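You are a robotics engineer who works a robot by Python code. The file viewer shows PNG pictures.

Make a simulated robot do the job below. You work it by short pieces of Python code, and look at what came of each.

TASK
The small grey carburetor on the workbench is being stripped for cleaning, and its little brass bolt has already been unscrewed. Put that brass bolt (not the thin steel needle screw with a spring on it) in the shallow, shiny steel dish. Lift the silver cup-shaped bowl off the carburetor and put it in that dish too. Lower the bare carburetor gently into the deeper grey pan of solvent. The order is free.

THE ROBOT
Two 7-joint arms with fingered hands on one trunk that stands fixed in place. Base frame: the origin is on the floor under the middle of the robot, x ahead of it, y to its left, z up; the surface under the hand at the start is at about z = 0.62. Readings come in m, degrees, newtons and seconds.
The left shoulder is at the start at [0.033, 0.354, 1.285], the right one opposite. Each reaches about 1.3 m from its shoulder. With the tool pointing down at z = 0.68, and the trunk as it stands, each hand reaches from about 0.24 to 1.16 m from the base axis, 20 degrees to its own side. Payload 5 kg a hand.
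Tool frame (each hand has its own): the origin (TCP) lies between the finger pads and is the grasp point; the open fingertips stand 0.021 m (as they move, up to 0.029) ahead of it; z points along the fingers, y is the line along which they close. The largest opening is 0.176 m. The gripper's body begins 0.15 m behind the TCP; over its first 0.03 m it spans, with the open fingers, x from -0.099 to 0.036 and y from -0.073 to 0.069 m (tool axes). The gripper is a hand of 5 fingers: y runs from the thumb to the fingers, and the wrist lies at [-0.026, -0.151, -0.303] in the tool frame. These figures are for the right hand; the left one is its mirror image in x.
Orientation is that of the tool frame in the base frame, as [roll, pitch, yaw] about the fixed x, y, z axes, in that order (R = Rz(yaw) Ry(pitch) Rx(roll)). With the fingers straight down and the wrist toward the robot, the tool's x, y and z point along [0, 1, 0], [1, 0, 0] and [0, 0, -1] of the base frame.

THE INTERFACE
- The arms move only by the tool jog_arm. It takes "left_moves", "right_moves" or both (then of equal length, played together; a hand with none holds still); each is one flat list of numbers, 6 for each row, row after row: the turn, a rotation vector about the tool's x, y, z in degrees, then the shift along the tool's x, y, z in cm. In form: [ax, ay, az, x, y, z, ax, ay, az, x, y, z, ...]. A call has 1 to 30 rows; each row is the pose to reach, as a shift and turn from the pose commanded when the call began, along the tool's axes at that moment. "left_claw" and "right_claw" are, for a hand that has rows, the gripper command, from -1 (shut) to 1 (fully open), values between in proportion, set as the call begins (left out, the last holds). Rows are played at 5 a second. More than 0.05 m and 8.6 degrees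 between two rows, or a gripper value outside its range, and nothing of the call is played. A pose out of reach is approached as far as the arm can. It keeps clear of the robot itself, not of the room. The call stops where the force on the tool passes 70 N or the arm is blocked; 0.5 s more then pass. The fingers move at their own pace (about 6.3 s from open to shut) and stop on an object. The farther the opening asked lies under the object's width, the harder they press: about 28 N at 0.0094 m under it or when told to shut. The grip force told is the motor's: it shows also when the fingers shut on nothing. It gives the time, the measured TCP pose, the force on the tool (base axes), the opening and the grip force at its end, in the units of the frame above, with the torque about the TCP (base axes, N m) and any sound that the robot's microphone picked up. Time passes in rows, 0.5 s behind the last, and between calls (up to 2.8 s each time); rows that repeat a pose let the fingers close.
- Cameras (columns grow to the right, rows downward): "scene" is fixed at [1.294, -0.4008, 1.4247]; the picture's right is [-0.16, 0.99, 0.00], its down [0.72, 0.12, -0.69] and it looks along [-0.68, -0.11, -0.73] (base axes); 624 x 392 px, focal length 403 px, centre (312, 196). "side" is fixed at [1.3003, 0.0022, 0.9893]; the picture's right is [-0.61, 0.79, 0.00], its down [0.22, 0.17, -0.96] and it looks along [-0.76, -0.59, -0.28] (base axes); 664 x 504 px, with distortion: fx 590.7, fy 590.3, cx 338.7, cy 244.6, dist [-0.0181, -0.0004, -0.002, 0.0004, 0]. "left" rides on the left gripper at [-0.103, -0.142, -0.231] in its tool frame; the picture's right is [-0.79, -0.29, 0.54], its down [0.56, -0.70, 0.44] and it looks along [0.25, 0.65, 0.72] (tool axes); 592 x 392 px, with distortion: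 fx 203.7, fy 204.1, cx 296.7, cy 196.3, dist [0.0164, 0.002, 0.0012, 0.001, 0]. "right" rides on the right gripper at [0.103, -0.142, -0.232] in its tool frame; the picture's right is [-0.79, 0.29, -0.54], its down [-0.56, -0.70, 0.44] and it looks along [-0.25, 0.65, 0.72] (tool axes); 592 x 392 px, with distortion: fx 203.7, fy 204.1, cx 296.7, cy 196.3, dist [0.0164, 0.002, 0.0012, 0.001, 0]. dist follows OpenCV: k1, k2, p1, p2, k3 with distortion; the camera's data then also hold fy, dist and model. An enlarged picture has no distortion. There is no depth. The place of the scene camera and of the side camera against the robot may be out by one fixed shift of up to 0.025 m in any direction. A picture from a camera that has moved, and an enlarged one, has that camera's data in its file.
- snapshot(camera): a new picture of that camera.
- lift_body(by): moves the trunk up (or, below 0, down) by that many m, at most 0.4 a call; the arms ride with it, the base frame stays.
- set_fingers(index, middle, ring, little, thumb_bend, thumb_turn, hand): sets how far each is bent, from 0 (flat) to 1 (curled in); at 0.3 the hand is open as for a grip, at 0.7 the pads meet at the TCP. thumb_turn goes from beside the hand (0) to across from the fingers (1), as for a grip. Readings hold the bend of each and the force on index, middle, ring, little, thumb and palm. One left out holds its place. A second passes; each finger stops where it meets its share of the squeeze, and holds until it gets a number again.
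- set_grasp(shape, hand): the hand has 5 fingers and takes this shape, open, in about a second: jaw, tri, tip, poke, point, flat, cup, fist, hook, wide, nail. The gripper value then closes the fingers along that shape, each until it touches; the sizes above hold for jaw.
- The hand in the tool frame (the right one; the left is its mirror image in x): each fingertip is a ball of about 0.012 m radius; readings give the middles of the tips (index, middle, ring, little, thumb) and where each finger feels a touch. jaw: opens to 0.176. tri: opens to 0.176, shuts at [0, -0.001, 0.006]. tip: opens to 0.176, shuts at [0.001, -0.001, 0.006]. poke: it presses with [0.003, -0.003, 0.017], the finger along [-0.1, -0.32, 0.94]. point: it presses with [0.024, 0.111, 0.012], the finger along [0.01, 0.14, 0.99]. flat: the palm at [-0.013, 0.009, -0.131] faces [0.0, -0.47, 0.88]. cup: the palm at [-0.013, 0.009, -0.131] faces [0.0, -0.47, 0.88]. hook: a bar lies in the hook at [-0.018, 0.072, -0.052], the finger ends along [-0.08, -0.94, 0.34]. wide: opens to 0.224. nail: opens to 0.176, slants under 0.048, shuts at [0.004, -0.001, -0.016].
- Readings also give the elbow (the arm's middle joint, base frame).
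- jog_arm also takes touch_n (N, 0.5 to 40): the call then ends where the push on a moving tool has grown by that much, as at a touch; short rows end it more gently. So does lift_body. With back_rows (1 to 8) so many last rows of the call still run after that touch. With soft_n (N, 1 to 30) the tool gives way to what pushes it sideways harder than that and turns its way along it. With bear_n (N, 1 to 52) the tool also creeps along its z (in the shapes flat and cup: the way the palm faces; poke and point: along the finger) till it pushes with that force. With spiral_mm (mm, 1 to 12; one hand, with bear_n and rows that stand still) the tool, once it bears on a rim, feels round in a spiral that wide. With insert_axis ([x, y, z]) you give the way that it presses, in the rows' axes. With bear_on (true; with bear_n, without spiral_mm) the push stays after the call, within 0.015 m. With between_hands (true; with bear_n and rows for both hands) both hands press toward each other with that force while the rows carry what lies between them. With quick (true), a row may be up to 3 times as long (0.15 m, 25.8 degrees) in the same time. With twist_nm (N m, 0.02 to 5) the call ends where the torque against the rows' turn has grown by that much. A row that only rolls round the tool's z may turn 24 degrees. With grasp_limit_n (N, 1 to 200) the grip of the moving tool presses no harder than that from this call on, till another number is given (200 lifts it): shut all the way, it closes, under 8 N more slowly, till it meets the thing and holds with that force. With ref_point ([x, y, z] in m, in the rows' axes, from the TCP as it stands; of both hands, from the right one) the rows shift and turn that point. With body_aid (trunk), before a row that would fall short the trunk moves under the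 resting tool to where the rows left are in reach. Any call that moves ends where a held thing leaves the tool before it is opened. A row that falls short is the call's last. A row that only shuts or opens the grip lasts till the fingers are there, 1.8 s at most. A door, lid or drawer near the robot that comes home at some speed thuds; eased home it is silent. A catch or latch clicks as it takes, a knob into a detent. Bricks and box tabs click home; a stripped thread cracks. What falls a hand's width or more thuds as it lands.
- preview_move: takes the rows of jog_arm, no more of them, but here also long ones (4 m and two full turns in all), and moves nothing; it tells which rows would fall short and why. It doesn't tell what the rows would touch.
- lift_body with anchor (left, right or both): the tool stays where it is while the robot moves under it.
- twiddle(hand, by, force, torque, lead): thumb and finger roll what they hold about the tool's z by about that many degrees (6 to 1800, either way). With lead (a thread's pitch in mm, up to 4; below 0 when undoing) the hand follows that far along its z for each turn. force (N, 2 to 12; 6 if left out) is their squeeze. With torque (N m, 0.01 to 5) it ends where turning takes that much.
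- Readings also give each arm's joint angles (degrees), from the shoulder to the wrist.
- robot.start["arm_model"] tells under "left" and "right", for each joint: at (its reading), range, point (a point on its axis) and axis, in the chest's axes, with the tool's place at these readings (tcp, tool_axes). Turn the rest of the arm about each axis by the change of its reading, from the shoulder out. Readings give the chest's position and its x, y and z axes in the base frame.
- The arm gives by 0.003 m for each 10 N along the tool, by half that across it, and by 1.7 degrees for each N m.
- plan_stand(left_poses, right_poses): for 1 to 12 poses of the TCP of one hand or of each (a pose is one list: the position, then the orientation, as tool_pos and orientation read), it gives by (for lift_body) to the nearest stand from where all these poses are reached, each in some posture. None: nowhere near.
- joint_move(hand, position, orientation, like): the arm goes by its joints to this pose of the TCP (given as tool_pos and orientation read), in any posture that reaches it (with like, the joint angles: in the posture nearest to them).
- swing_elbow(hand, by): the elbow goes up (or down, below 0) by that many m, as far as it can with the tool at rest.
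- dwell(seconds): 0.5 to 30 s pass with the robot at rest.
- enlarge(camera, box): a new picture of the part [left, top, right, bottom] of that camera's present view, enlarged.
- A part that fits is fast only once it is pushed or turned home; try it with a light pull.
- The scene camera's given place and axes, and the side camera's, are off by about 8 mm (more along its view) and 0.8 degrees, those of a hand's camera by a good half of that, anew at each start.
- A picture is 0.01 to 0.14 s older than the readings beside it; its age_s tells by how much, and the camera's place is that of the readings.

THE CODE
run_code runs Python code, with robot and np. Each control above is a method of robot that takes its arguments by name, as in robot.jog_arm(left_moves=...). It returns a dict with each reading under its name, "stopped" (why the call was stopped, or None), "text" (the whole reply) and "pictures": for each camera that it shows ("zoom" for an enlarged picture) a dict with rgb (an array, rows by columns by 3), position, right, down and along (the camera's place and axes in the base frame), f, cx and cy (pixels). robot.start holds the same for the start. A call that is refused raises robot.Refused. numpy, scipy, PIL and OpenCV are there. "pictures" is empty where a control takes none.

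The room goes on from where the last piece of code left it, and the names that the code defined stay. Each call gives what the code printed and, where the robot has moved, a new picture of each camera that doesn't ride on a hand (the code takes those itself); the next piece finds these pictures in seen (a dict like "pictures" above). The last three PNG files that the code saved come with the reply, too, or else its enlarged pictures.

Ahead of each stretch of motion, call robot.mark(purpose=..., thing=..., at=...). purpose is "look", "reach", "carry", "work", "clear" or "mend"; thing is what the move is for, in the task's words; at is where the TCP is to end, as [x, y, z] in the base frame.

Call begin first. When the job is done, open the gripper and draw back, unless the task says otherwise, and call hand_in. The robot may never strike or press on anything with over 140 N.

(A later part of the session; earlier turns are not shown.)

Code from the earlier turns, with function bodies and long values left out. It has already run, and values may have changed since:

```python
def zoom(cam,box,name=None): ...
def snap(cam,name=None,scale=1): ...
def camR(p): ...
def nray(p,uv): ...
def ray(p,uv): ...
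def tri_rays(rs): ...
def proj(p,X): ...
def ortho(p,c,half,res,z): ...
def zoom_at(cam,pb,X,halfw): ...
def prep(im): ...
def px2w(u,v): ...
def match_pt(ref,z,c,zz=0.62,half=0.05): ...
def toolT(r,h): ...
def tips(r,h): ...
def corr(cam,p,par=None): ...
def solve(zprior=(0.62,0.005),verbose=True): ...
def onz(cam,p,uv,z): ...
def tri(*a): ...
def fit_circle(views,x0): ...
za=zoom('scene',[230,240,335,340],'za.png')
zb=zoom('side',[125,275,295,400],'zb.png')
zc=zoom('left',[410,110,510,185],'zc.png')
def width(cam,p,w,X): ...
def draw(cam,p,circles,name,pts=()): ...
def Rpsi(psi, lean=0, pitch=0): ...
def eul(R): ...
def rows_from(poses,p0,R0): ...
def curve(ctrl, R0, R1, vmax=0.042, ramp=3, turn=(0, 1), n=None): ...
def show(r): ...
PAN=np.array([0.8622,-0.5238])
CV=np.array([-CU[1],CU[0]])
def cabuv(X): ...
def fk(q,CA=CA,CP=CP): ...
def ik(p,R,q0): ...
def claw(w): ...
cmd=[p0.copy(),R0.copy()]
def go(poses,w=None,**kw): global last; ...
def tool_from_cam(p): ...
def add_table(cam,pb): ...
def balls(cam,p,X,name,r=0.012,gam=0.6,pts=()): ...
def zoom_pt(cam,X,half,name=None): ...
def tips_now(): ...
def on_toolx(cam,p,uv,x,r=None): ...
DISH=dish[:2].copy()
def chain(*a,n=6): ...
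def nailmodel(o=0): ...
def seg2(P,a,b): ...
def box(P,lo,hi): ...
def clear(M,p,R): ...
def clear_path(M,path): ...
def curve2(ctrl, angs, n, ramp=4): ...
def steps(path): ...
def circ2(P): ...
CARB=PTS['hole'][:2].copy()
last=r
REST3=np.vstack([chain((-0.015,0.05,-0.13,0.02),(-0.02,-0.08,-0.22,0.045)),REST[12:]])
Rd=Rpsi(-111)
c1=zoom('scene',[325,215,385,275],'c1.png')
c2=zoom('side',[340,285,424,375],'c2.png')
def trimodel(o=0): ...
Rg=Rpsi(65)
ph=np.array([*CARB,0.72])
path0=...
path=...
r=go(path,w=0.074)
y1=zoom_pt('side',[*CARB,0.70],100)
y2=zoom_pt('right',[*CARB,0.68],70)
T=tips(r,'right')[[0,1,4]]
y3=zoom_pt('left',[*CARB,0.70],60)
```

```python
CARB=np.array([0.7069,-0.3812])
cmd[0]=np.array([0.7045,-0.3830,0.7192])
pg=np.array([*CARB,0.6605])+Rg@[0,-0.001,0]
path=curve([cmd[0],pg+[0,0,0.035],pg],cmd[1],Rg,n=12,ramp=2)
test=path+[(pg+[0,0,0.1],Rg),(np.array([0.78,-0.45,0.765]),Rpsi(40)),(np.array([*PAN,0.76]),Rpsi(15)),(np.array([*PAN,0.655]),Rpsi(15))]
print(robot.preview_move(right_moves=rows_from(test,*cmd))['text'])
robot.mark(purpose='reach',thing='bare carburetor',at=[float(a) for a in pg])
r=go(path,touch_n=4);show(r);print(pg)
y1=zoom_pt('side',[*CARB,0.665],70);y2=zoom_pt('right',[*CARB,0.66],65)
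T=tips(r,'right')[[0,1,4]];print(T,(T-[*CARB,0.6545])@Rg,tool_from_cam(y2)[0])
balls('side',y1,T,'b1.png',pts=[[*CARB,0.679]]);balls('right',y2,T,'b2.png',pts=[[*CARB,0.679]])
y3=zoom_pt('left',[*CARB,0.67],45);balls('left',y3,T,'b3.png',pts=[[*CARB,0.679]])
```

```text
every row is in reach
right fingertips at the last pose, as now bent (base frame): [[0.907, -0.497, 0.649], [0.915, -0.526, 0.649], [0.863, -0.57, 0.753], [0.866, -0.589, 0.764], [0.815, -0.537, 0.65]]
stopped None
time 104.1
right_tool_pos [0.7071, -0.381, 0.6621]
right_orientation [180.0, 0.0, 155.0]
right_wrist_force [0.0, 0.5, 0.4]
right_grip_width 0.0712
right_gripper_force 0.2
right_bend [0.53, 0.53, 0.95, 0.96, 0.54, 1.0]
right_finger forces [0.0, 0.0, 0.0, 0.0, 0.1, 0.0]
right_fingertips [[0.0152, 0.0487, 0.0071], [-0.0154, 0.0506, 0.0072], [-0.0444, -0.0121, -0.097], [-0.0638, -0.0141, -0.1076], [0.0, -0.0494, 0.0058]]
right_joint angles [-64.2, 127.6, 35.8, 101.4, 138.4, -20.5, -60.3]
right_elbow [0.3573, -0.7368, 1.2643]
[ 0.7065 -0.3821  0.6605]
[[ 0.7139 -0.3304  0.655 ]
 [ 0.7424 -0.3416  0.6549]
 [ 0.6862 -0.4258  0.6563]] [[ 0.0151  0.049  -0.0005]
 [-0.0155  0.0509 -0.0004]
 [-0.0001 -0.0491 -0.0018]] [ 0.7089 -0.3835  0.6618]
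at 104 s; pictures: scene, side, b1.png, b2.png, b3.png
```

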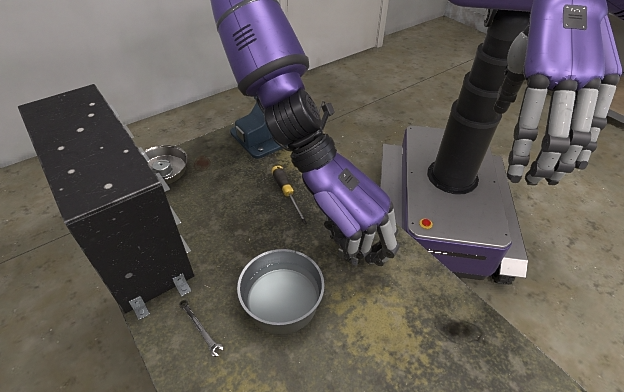

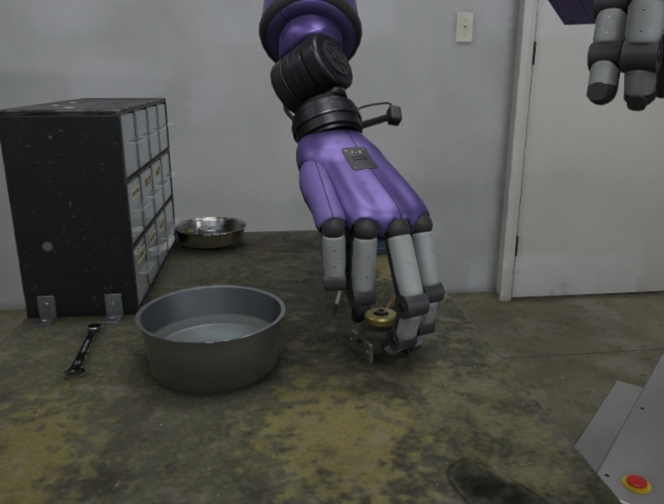

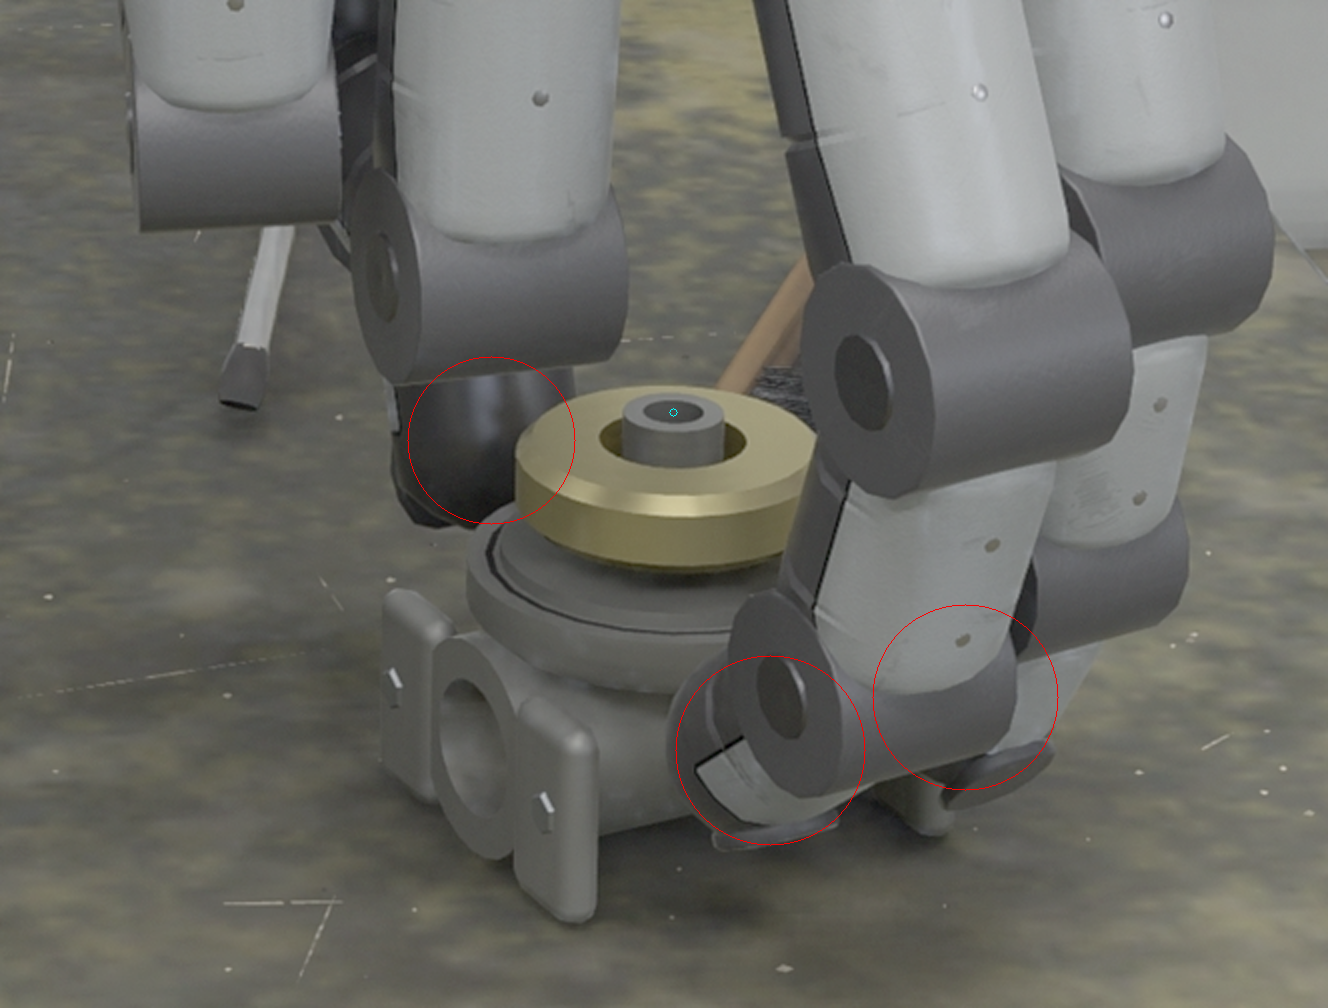

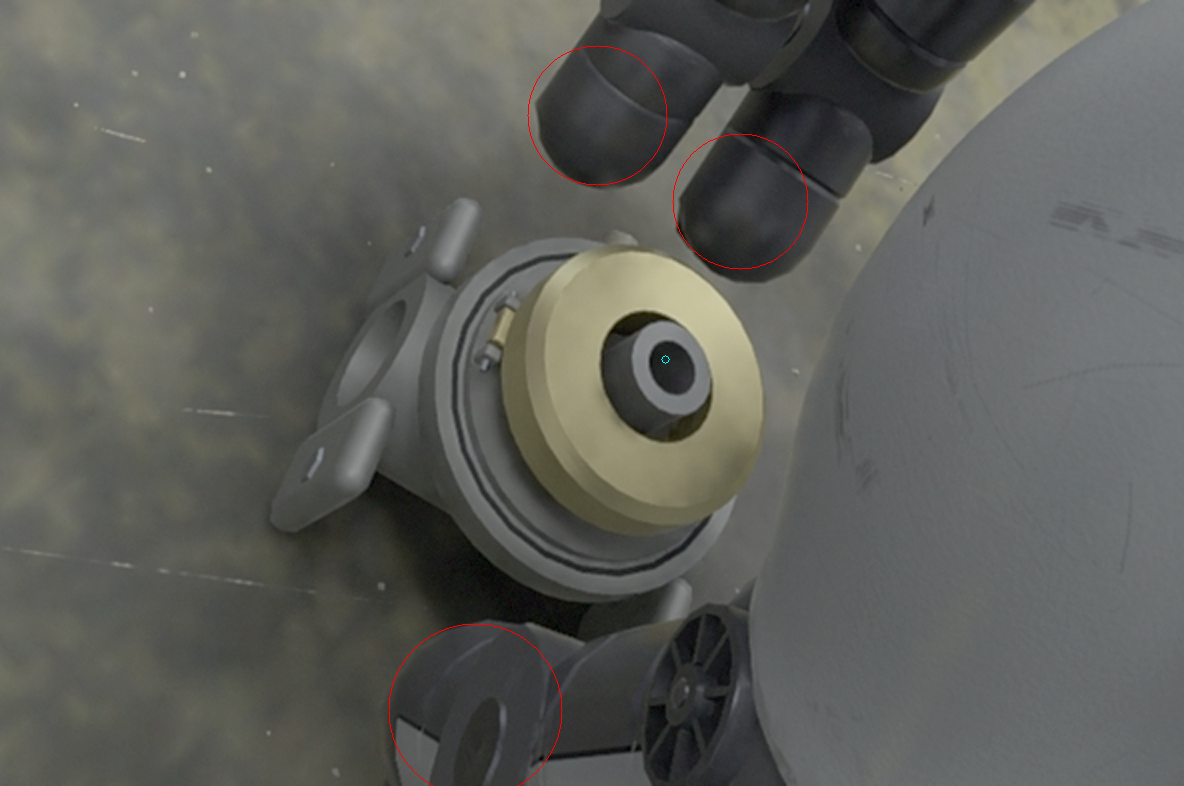

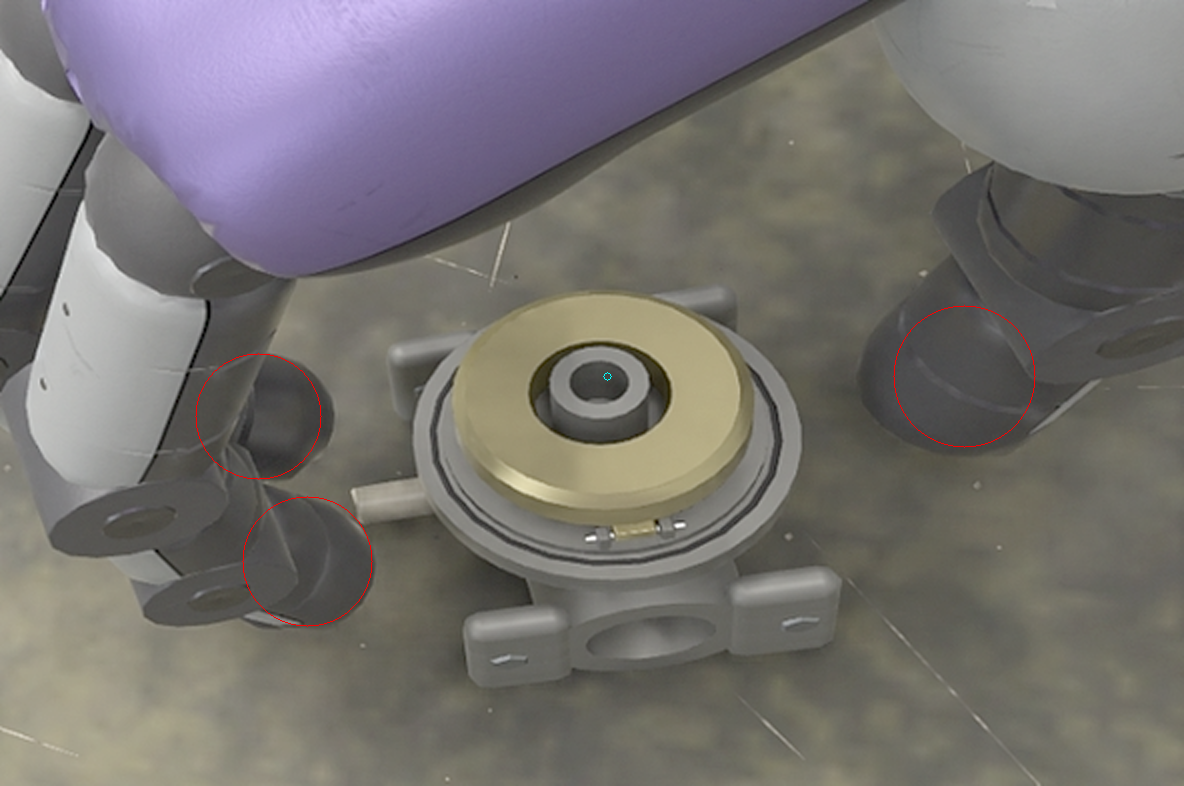

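```python
pg2=cmd[0]+Rg@[0.0005,-0.002,0.0005]
r=go([(cmd[0]+(pg2-cmd[0])*min(1,(i+1)/2),Rg) for i in range(7)],w=0,grasp_limit_n=14);show(r);print(r.get('right_touch'))
y1=zoom_pt('side',[*CARB,0.665],70,'y1.png');y2=zoom_pt('right',[*CARB,0.66],65,'y2.png');y3=zoom_pt('left',[*CARB,0.67],45,'y3.png')
```

```text
stopped None
time 105.9
right_tool_pos [0.7061, -0.3844, 0.6599]
right_orientation [180.0, 0.1, 155.0]
right_wrist_force [0.0, 0.7, 0.1]
right_grip_width 0.0461
right_gripper_force 14.3
right_bend [0.59, 0.59, 0.98, 0.99, 0.6, 1.0]
right_finger forces [5.4, 6.6, 0.0, 0.0, 12.2, 0.0]
right_fingertips [[0.0147, 0.0368, 0.0074], [-0.0152, 0.0367, 0.0062], [-0.0443, -0.0127, -0.1031], [-0.0625, -0.0132, -0.1146], [-0.0005, -0.0365, 0.0056]]
right_joint angles [-64.2, 127.2, 35.7, 101.6, 138.2, -20.5, -60.3]
right_elbow [0.357, -0.7375, 1.2622]
[[0.0106, 0.0279, 0.0062], [-0.0101, 0.0283, 0.0067], None, None, [0.0002, -0.0243, 0.0054]]
at 106 s; pictures: scene, side, y1.png, y2.png, y3.png
```

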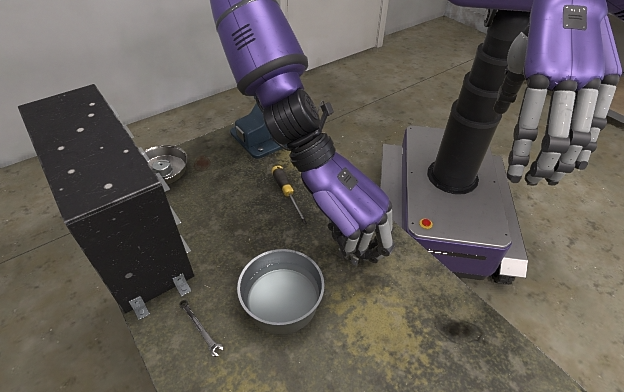

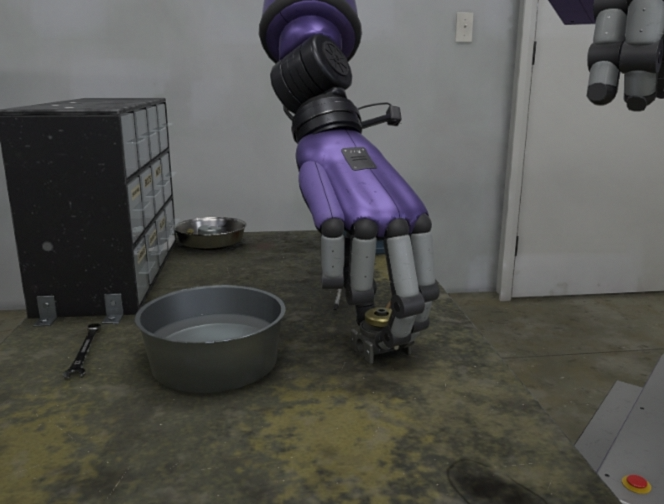

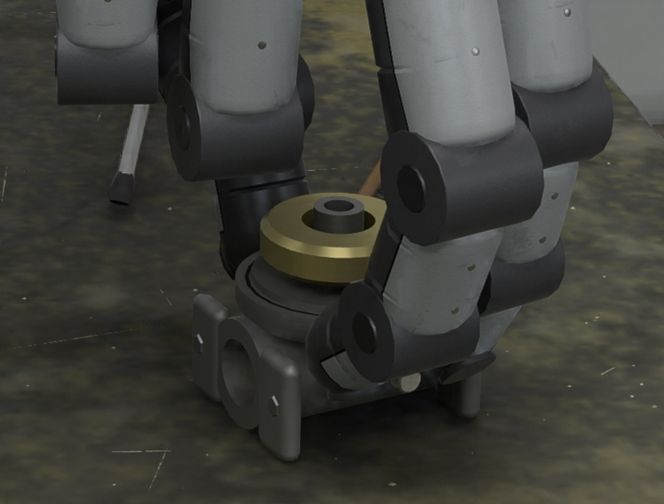

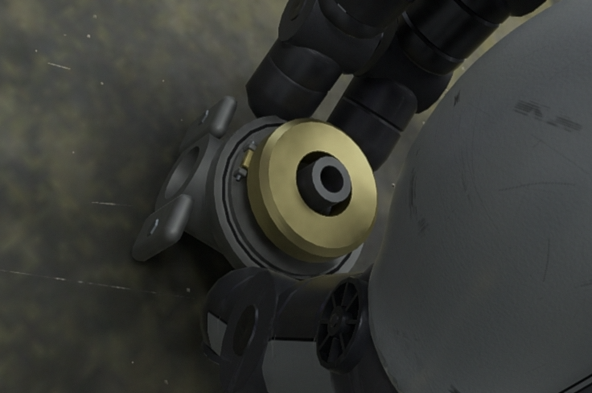

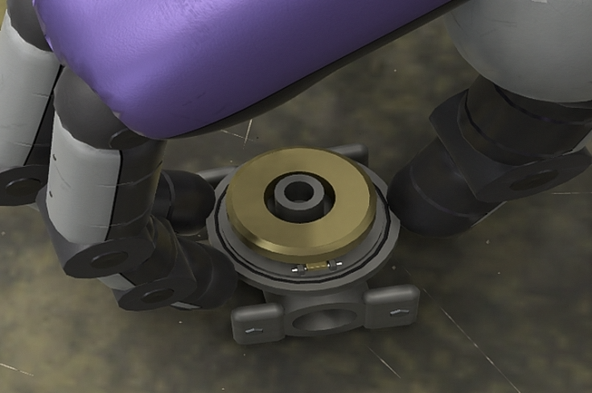

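```python
for n,uv,x in(('midDIP',(364,331),-0.028),('midPIP',(412,189),-0.03)):print(n,on_toolx('side',y1,uv,x))
print('thIP',on_toolx('left',y3,(533,181),0.016))
pan=fit_circle([('scene',za,[(146,190),(310,44),(465,180),(300,324)]),('side',zb,[(60,186),(610,142),(380,55)]),('left',zc,[(95,210),(320,63),(482,160),(250,315)])],[0.86,-0.523,0.69,0.083])[0];print(pan)
PAN=pan[:2].copy();ZGC=cmd[0][2]
Rp=Rpsi(15);pp=np.array([*PAN,ZGC+0.003])+Rp@[0.004,-0.004,0];pa=np.array([*pp[:2],0.735])
path=curve2([cmd[0],cmd[0]+[0,0,0.05],cmd[0]+[0.005,-0.005,0.11],[pa[0]-0.012,pa[1]+0.012,0.775],pa],[(0,65,0,0),(0.12,65,0,0),(0.82,17,0,0),(1,15,0,0)],22,ramp=6)
CM=np.array([[x,y,0.032,0.008] for x in(-0.028,0,0.028) for y in(-0.024,0,0.027)])
print(steps(path),clear_path(np.vstack([trimodel(0.003),CM]),path),clear(trimodel(0.008),pp,Rp))
t=robot.preview_move(right_moves=rows_from(path+[(pp,Rp)],*cmd))['text'];print(t)
assert t.startswith('every') and clear_path(np.vstack([trimodel(0.003),CM]),path)['pan']>15
robot.mark(purpose='carry',thing='bare carburetor',at=[float(a) for a in pp])
r=go(path);show(r);print(r.get('right_touch'),pa)
y1=zoom_pt('side',[*PAN,0.71],105,'y1.png');y2=zoom_pt('right',[*PAN,0.69],100,'y2.png');y3=zoom_pt('scene',[*PAN,0.70],85,'y3.png')
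```

```text
midDIP [-0.028   0.0644 -0.0142]
midPIP [-0.03    0.0865 -0.06  ]
thIP [ 0.016  -0.0518 -0.0292]
[ 0.8618 -0.5224  0.6911  0.0832]
(np.float64(0.01937856724459738), np.float64(6.14999190387684)) {'cab': 106.9, 'dishwall': 389.2, 'dishfloor': 414.2, 'pan': 34.5, 'vise': 215.7, 'left': 136.4, 'carb': -12.9} {'cab': 103.3, 'dishwall': 371.1, 'dishfloor': 396.7, 'pan': 1.0, 'vise': 239.3, 'left': 247.4, 'carb': 122.3}
every row is in reach
right fingertips at the last pose, as now bent (base frame): [[0.89, -0.496, 0.657], [0.897, -0.525, 0.657], [0.858, -0.565, 0.768], [0.862, -0.584, 0.779], [0.823, -0.529, 0.659]]
stopped None
time 111.3
right_tool_pos [0.8573, -0.5193, 0.7342]
right_orientation [-180.0, 0.2, 104.8]
right_wrist_force [-0.7, 0.1, -1.0]
right_grip_width 0.0465
right_gripper_force 13.8
right_bend [0.59, 0.59, 1.0, 1.0, 0.6, 1.0]
right_finger forces [5.2, 6.4, 0.0, 0.1, 12.1, 0.1]
right_fingertips [[0.0147, 0.0368, 0.0074], [-0.0162, 0.0367, 0.0076], [-0.0444, -0.0069, -0.1152], [-0.066, -0.0096, -0.1225], [-0.0005, -0.0365, 0.0056]]
right_joint angles [-48.1, 145.6, 7.7, 94.1, 139.0, 0.1, -5.2]
right_elbow [0.4038, -0.6319, 1.3983]
[[0.0108, 0.028, 0.0074], [-0.0106, 0.0274, 0.0071], None, None, [-0.0001, -0.0251, 0.0045]] [ 0.8569 -0.5196  0.735 ]
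at 111 s; pictures: scene, side, y1.png, y2.png, y3.png
```

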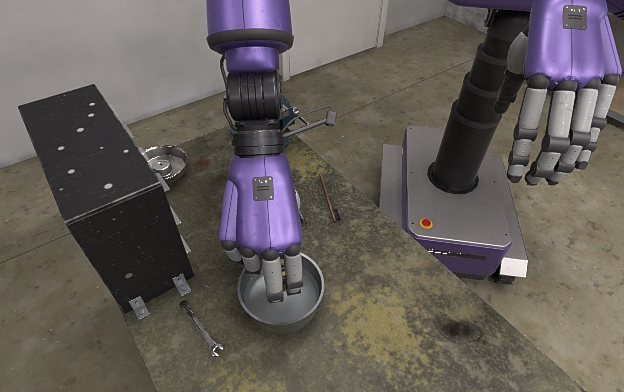

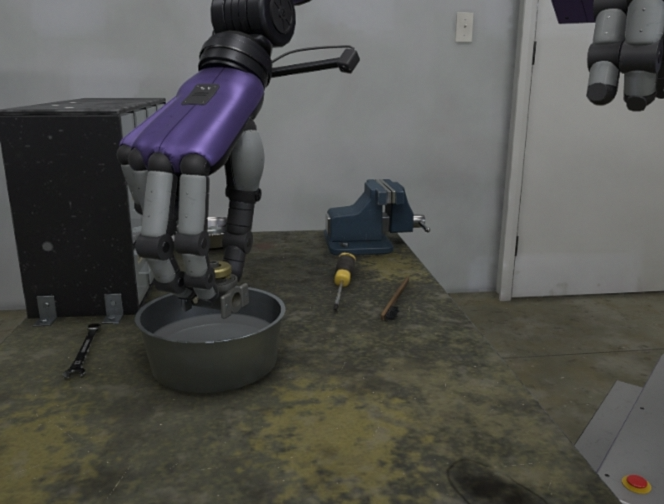

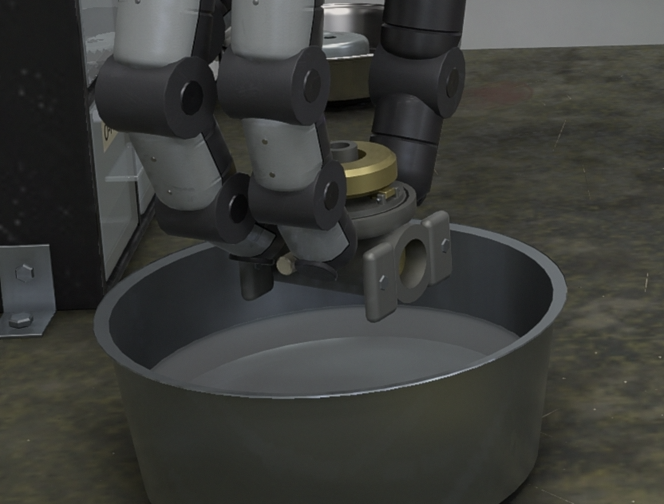

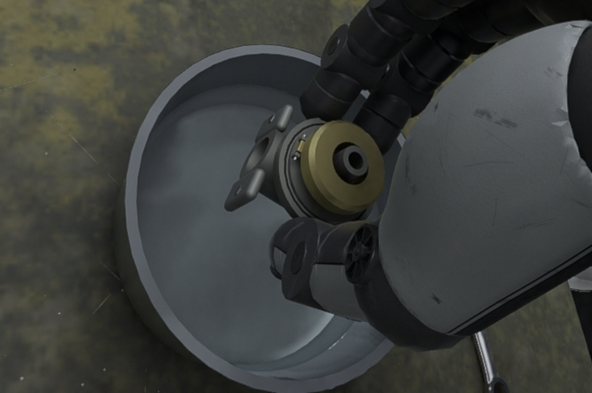

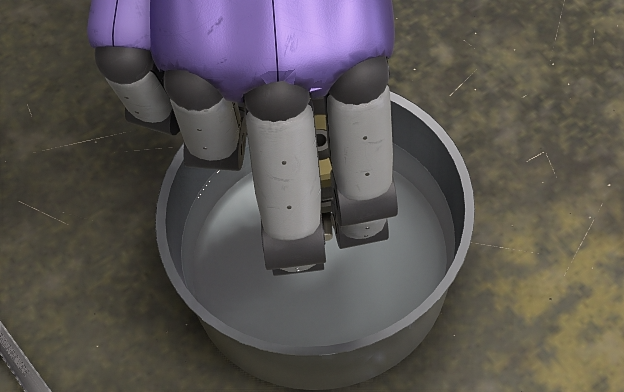

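```python
pt,Rt=toolT(last,'right');C0=np.array([*PAN,pt[2]])
for n,a,b_ in(('mid rivet',('side',y1,(167,190)),('scene',y3,(298,269))),('idx rivet',('side',y1,(271,171)),('scene',y3,(367,228))),('thumb hub',('side',y1,(453,82)),('right',y2,(298,257))),('idx DIP hub',('side',y1,(331,195)),('right',y2,(334,46))),('stem',('side',y1,(340,146)),('right',y2,(354,160)))):
    X,e=tri(a,b_);print(n,X,e,'tool',Rt.T@(X-pt),'pan',Rp.T@(X-C0))
for n,uv,x in(('midDIP',(238,208),-0.003),('midPIP',(191,98),-0.001)):print(n,on_toolx('side',y1,uv,x))
for n,uv,z in(('midDIP corners',(273,275),pt[2]+0.016),('',(325,269),pt[2]+0.016),('midPIP corners',(266,270),pt[2]+0.061),('',(325,262),pt[2]+0.061)):print(n,Rp.T@(onz('scene',y3,uv,z)-C0))
print(robot.preview_move(right_moves=rows_from([(cmd[0]-[0,0,d],Rp) for d in np.linspace(0.01,0.08,8)],*cmd))['text'])
```

```text
mid rivet [ 0.9385 -0.5125  0.7587] [0.7 0.7] tool [-0.0142  0.0803 -0.0244] pan [-0.0103  0.0767 -0.0245]
idx rivet [ 0.9165 -0.4827  0.7666] [1.7 1.7] tool [ 0.0202  0.0666 -0.0325] pan [ 0.0242  0.0631 -0.0324]
thumb hub [ 0.8009 -0.5176  0.765 ] [0.5 0.5] tool [ 0.0159 -0.0541 -0.0308] pan [ 0.0204 -0.0576 -0.0308]
idx DIP hub [ 0.8982 -0.4768  0.7533] [0.2 0.2] tool [ 0.0306  0.0504 -0.0192] pan [ 0.0346  0.0469 -0.0191]
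stem [ 0.8591 -0.5179  0.7528] [0.5 0.5] tool [ 0.0008  0.0021 -0.0186] pan [ 0.0051 -0.0015 -0.0186]
midDIP [-0.003   0.0589 -0.0123]
midPIP [-0.001   0.0813 -0.0587]
midDIP corners [-0.0225  0.0733 -0.016 ]
 [ 0.0032  0.0726 -0.016 ]
midPIP corners [-0.0236  0.0958 -0.061 ]
 [ 0.0037  0.0944 -0.061 ]
every row is in reach
right fingertips at the last pose, as now bent (base frame): [[0.89, -0.496, 0.649], [0.898, -0.526, 0.649], [0.862, -0.564, 0.771], [0.865, -0.585, 0.779], [0.823, -0.529, 0.651]]
at 111 s; pictures: scene, side
```

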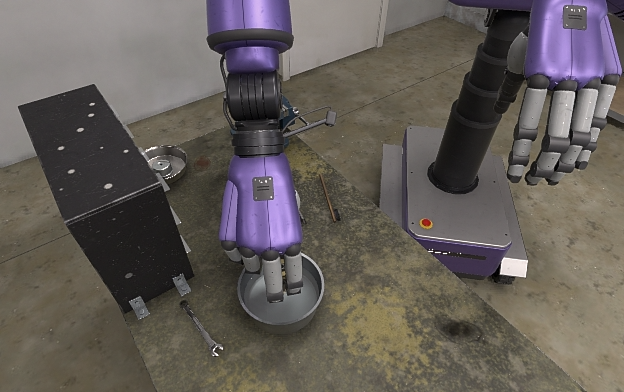

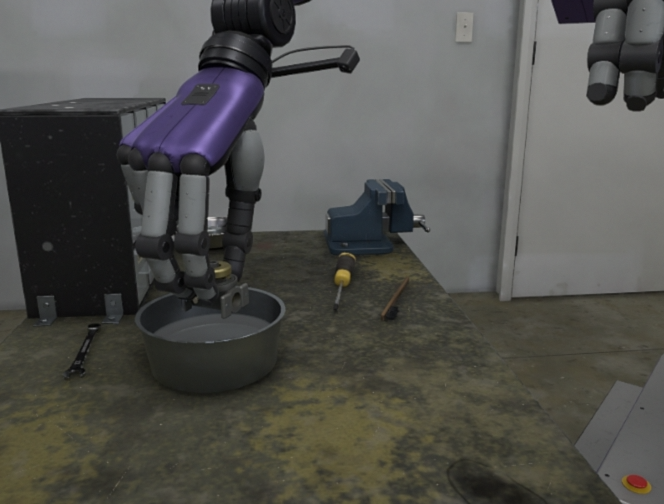

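```python
pp=np.array([*PAN,ZGC-0.0005])+Rp@[0.0035,-0.0065,0]
robot.mark(purpose='carry',thing='bare carburetor',at=[float(pp[0]),float(pp[1]),0.663])
dz=np.array([2,4]+[4.5]*8+[4,4,3.5,3,3,2.5,2,2,1.5,1.5,1.5,1.2,1.2,1.2,1.2]);u=np.cumsum(dz)/dz.sum()
path=[(np.array([*(cmd[0]+(pp-cmd[0])*min(1,a*3))[:2],cmd[0][2]+(pp[2]-cmd[0][2])*a]),Rp) for a in u]
r=go(path,touch_n=2.8);show(r);print(r.get('right_touch'),r['right_ft_torque'],pp,[l for l in r['text'].split('\n') if 'sound' in l])
y1=zoom_pt('side',[*PAN,0.68],105,'y1.png');y2=zoom_pt('right',[*PAN,0.67],110,'y2.png');y3=zoom_pt('scene',[*PAN,0.68],85,'y3.png')
```

```text
stopped stopped in row 24 (right hand): the force on the tool changed by as much as was asked; the commanded pose now lies on the row's line, as far along as the tool got
time 116.7
right_tool_pos [0.8552, -0.5214, 0.6655]
right_orientation [-180.0, 0.2, 104.8]
right_wrist_force [0.1, -0.6, -1.6]
right_grip_width 0.0465
right_gripper_force 13.7
right_bend [0.59, 0.59, 1.0, 1.0, 0.6, 1.0]
right_finger forces [5.7, 7.9, 0.0, 0.0, 13.9, 0.0]
right_fingertips [[0.0147, 0.0368, 0.0074], [-0.014, 0.0355, 0.0069], [-0.0444, -0.0069, -0.1152], [-0.066, -0.0096, -0.1225], [0.0025, -0.0358, 0.005]]
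right_joint angles [-55.7, 146.0, 8.9, 91.2, 137.3, 4.5, -4.2]
right_elbow [0.429, -0.6297, 1.3523]
[[0.0107, 0.028, 0.0068], [-0.0118, 0.0277, 0.0073], None, None, [0.0008, -0.0248, 0.0048]] [-0.06, 0.01, 0.0] [ 0.8546 -0.5207  0.6595] []
at 117 s; pictures: scene, side, y1.png, y2.png, y3.png
```

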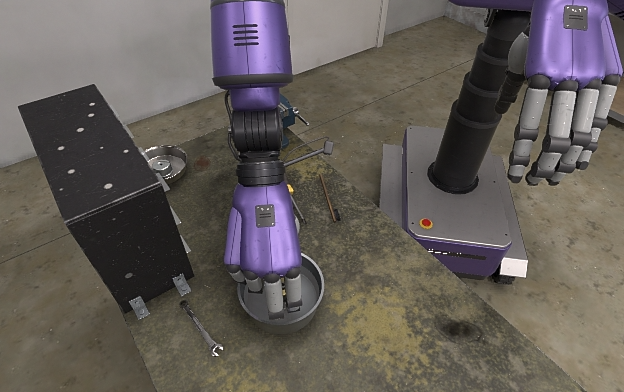

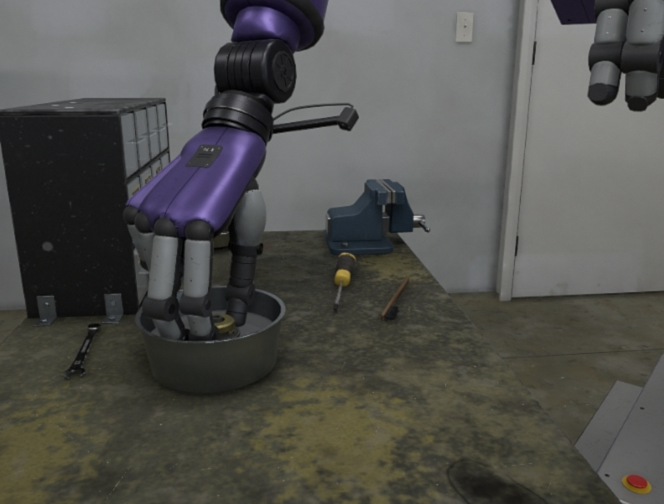

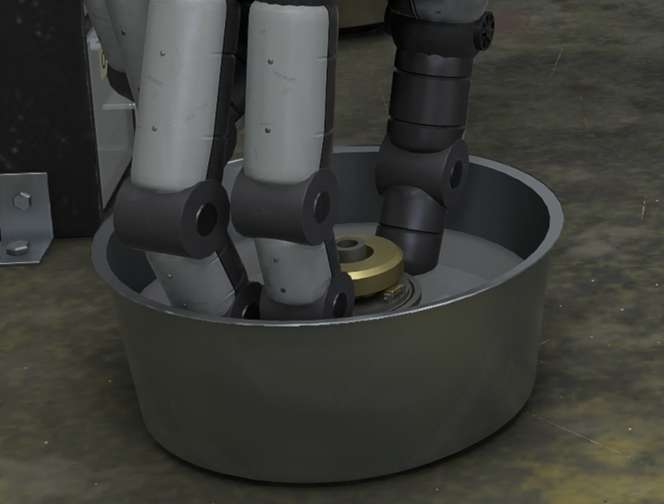

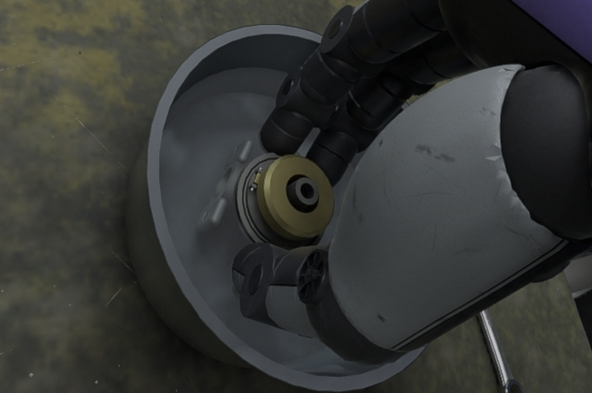

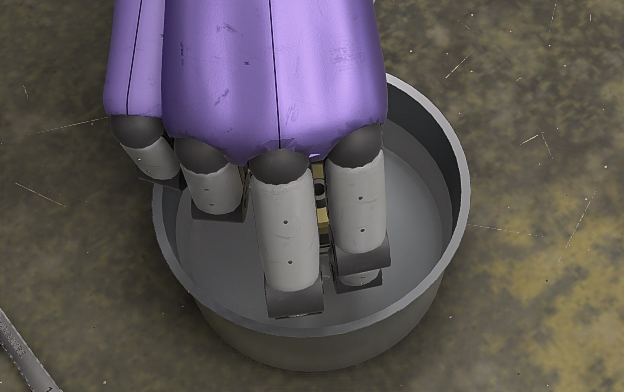

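```python
X,e=tri(('side',y1,(347,243)),('right',y2,(308,190)),('scene',y3,(318,189)));print(X,e,X[2]-0.679,Rp.T@(X-[*PAN,0]))
print(tri(('side',y1,(347,243)),('scene',y3,(318,189))),tool_from_cam(y2)[0])
```

```text
[ 0.8583 -0.5198  0.6844] [0.7 0.5 0.6] 0.005387739612985665 [ 0.0035 -0.0028 -0.6844]
(array([ 0.8572, -0.5204,  0.6833]), array([0.1, 0.1])) [ 0.8555 -0.522   0.6655]
at 117 s; pictures: none, as the robot has not moved
```

```python
cmd[:]=[np.array([pp[0],pp[1],0.6645]),Rp]
robot.mark(purpose='clear',thing='bare carburetor',at=[0.76,-0.50,0.83])
r=go([(cmd[0]-[0,0,0.0006],Rp)]*4,w=0.058);show(r);print(r.get('right_touch'),[l for l in r['text'].split('\n') if 'sound' in l])
y1=zoom_pt('side',[*PAN,0.68],105,'y1.png');y2=zoom_pt('right',[*PAN,0.67],110,'y2.png')
pe=np.array([0.77,-0.51,0.82])
path=curve([cmd[0],cmd[0]+[0,0,0.07],cmd[0]+[0,0,0.14],pe],Rp,Rp,n=16,ramp=7)
print(clear_path(trimodel(0.008),path),robot.preview_move(right_moves=rows_from(path,*cmd))['text'])
```

```text
stopped None
time 118.3
right_tool_pos [0.8554, -0.5215, 0.6651]
right_orientation [-180.0, 0.2, 104.7]
right_wrist_force [-0.1, 0.3, 0.3]
right_grip_width 0.0573
right_gripper_force 0.1
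right_bend [0.57, 0.57, 0.95, 0.96, 0.58, 1.0]
right_finger forces [0.0, 2.0, 0.0, 0.0, 1.3, 0.0]
right_fingertips [[0.0158, 0.0406, 0.0064], [-0.0148, 0.0412, 0.0067], [-0.0446, -0.012, -0.0971], [-0.0635, -0.014, -0.1082], [-0.0007, -0.0426, 0.0061]]
right_joint angles [-55.7, 146.1, 8.8, 91.2, 137.3, 4.6, -4.1]
right_elbow [0.4319, -0.6281, 1.3505]
[None, [-0.0141, 0.0867, -0.0264], None, None, [0.0, -0.0733, -0.0257]] []
{'cab': 102.5, 'dishwall': 371.3, 'dishfloor': 397.0, 'pan': 1.7, 'vise': 239.1, 'left': 235.3, 'carb': 122.8} every row is in reach
right fingertips at the last pose, as now bent (base frame): [[0.807, -0.485, 0.813], [0.814, -0.514, 0.813], [0.771, -0.556, 0.917], [0.774, -0.574, 0.928], [0.729, -0.521, 0.814]]
at 118 s; pictures: scene, side, y1.png, y2.png
```

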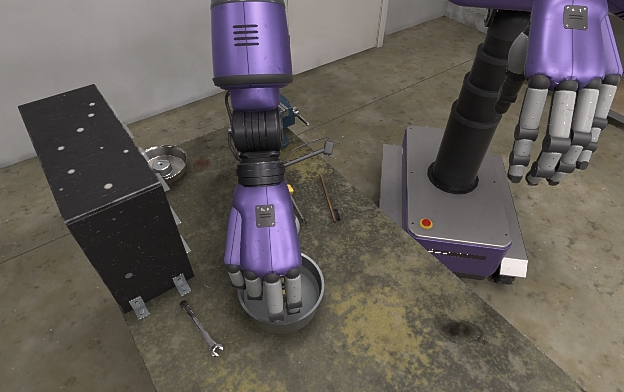

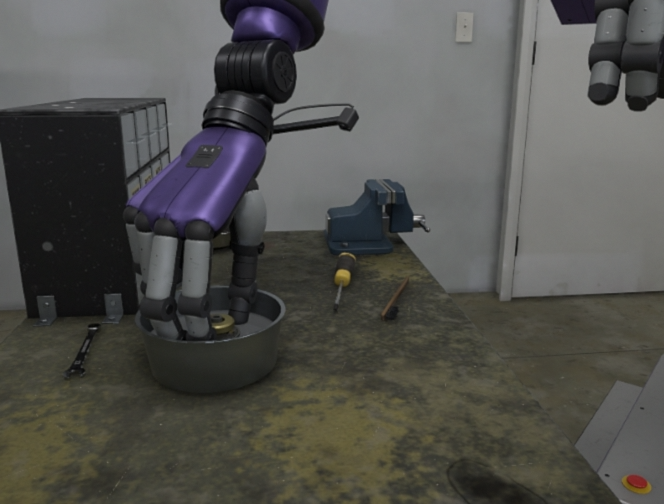

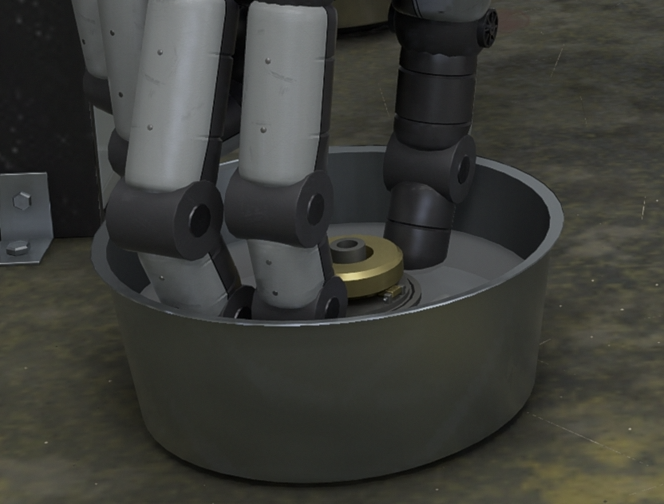

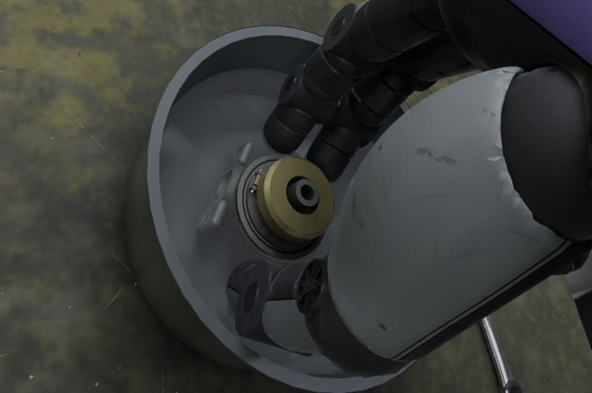

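```python
pe=np.array([0.70,-0.51,0.84])
robot.mark(purpose='clear',thing='bare carburetor',at=[float(a) for a in pe])
r=go([(cmd[0]+[0,0,d],Rp) for d in(0.001,0.003,0.006,0.011,0.018,0.028,0.041,0.056,0.07,0.08)]);print(r['stopped'],r['right_finger forces'],r['right_wrist_force'])
assert not r['stopped'] and max(r['right_finger forces'])<0.6
path=curve([cmd[0],cmd[0]+[-0.02,0,0.06],pe],Rp,Rp,n=15,ramp=4)
print(clear_path(trimodel(0.065),path))
r=go(path,w=0.176);show(r)
y1=zoom('scene',[230,240,335,340],'y1.png');y2=zoom('side',[155,195,265,270],'y2.png');y3=zoom('scene',[120,130,210,200],'y3.png')
```

```text
None [0.1, 0.0, 0.0, 0.0, 0.1, 0.0] [0.2, 0.1, -0.2]
{'cab': 108.0, 'dishwall': 370.9, 'dishfloor': 391.8, 'pan': 36.1, 'vise': 180.4, 'left': 235.3, 'carb': 134.5}
stopped None
time 124.8
right_tool_pos [0.7016, -0.5095, 0.8398]
right_orientation [-179.9, 0.2, 105.0]
right_wrist_force [0.6, 0.3, 0.3]
right_grip_width 0.1684
right_gripper_force 0.0
right_bend [0.3, 0.3, 0.95, 0.96, 0.33, 0.97]
right_finger forces [0.0, 0.1, 0.0, 0.0, 0.0, 0.1]
right_fingertips [[0.015, 0.0988, 0.0064], [-0.0152, 0.1002, 0.0074], [-0.0446, -0.012, -0.0971], [-0.0635, -0.014, -0.1082], [0.0001, -0.1022, 0.0036]]
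right_joint angles [-23.4, 146.4, -7.8, 119.9, 162.4, 5.6, -28.4]
right_elbow [0.2799, -0.633, 1.5271]
at 126 s; pictures: scene, side, y1.png, y2.png, y3.png
```

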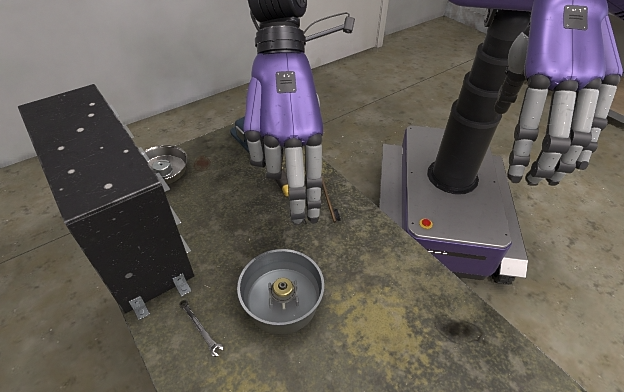

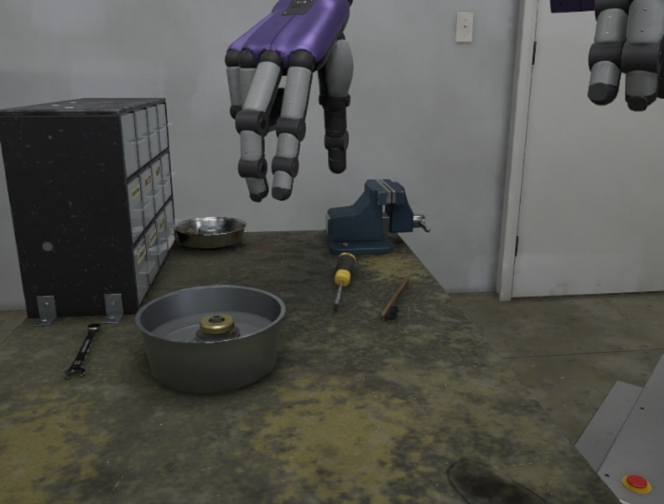

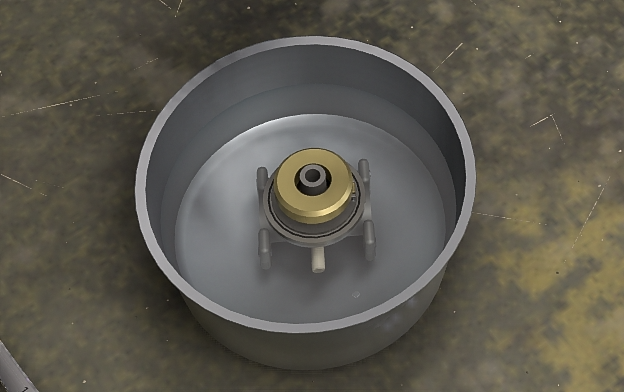

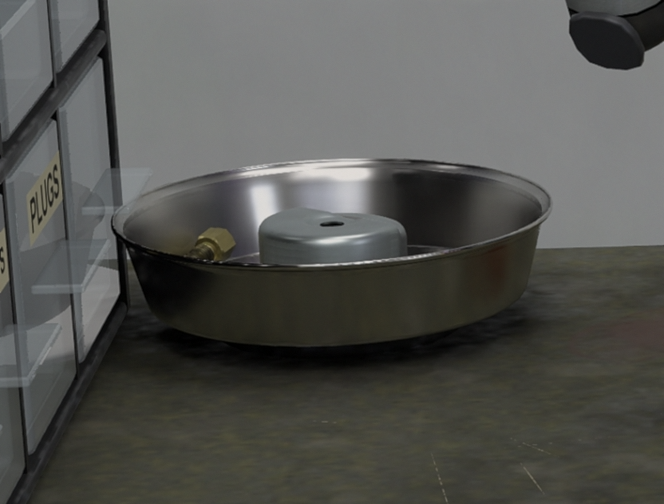

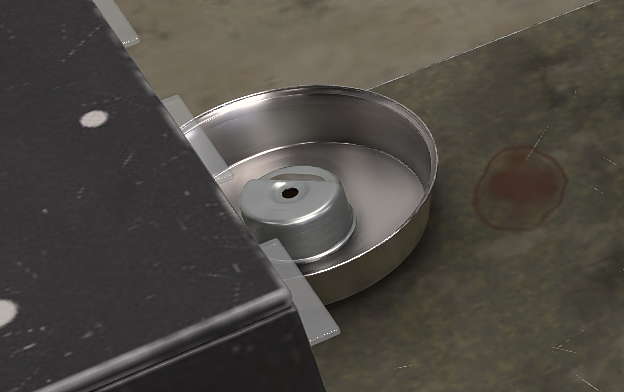

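```python
pl=snap('left','l.png',2);pr=snap('right','r.png',2)
y=zoom_pt('left',[1.15,0.0,0.63],70,'y.png')
```

```text
at 129 s; pictures: l.png, r.png, y.png
```

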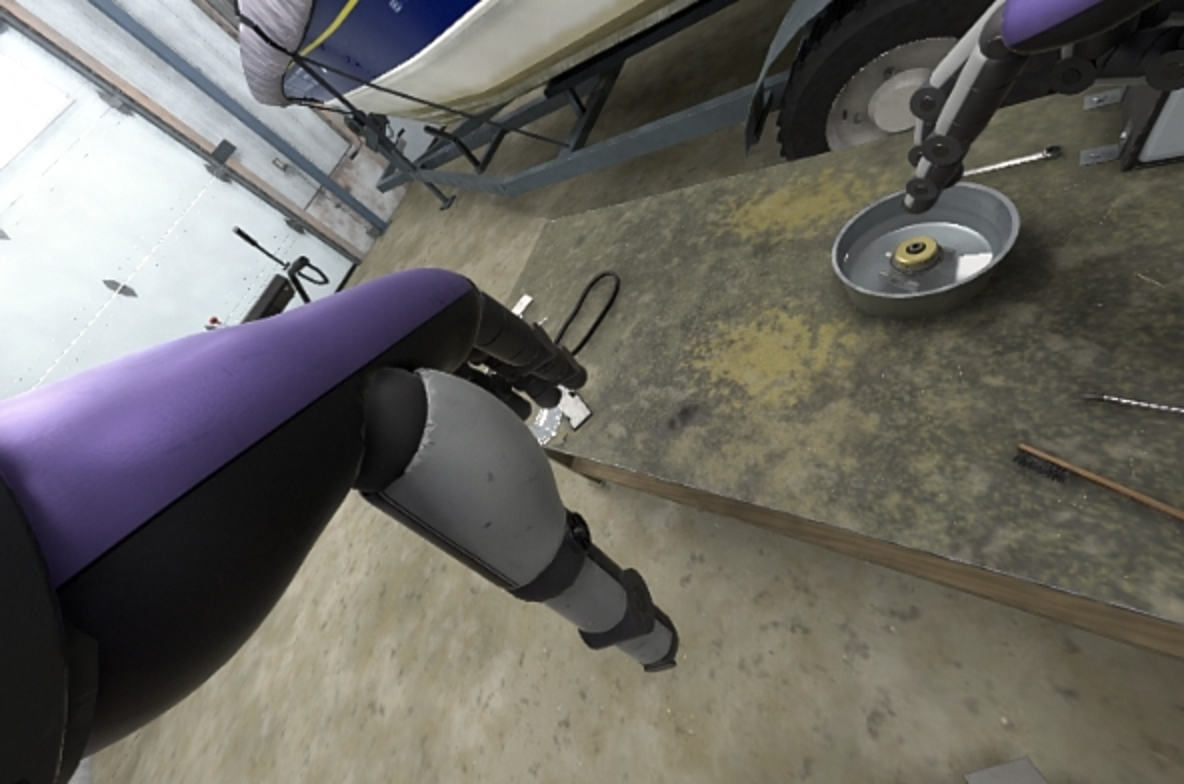

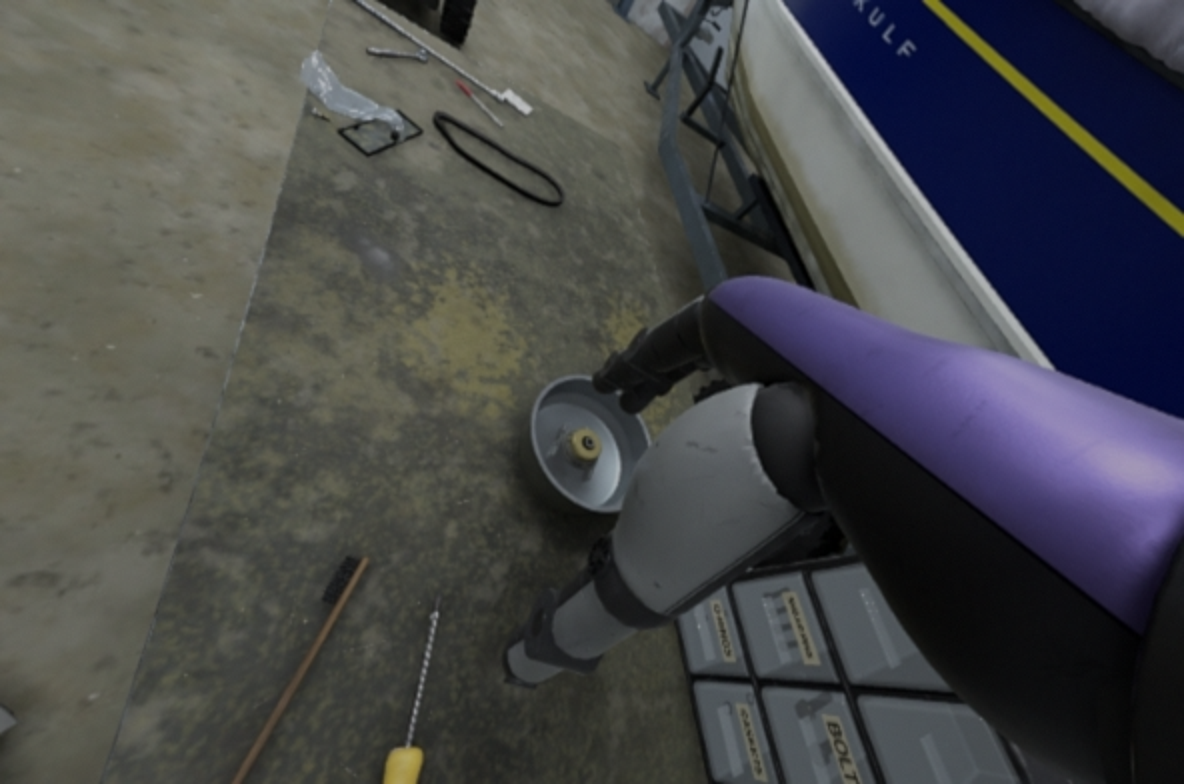

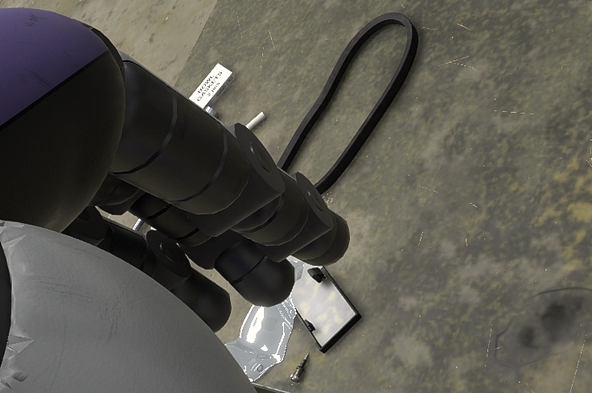

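Request:
hand_in()

```text
Handed in.
```

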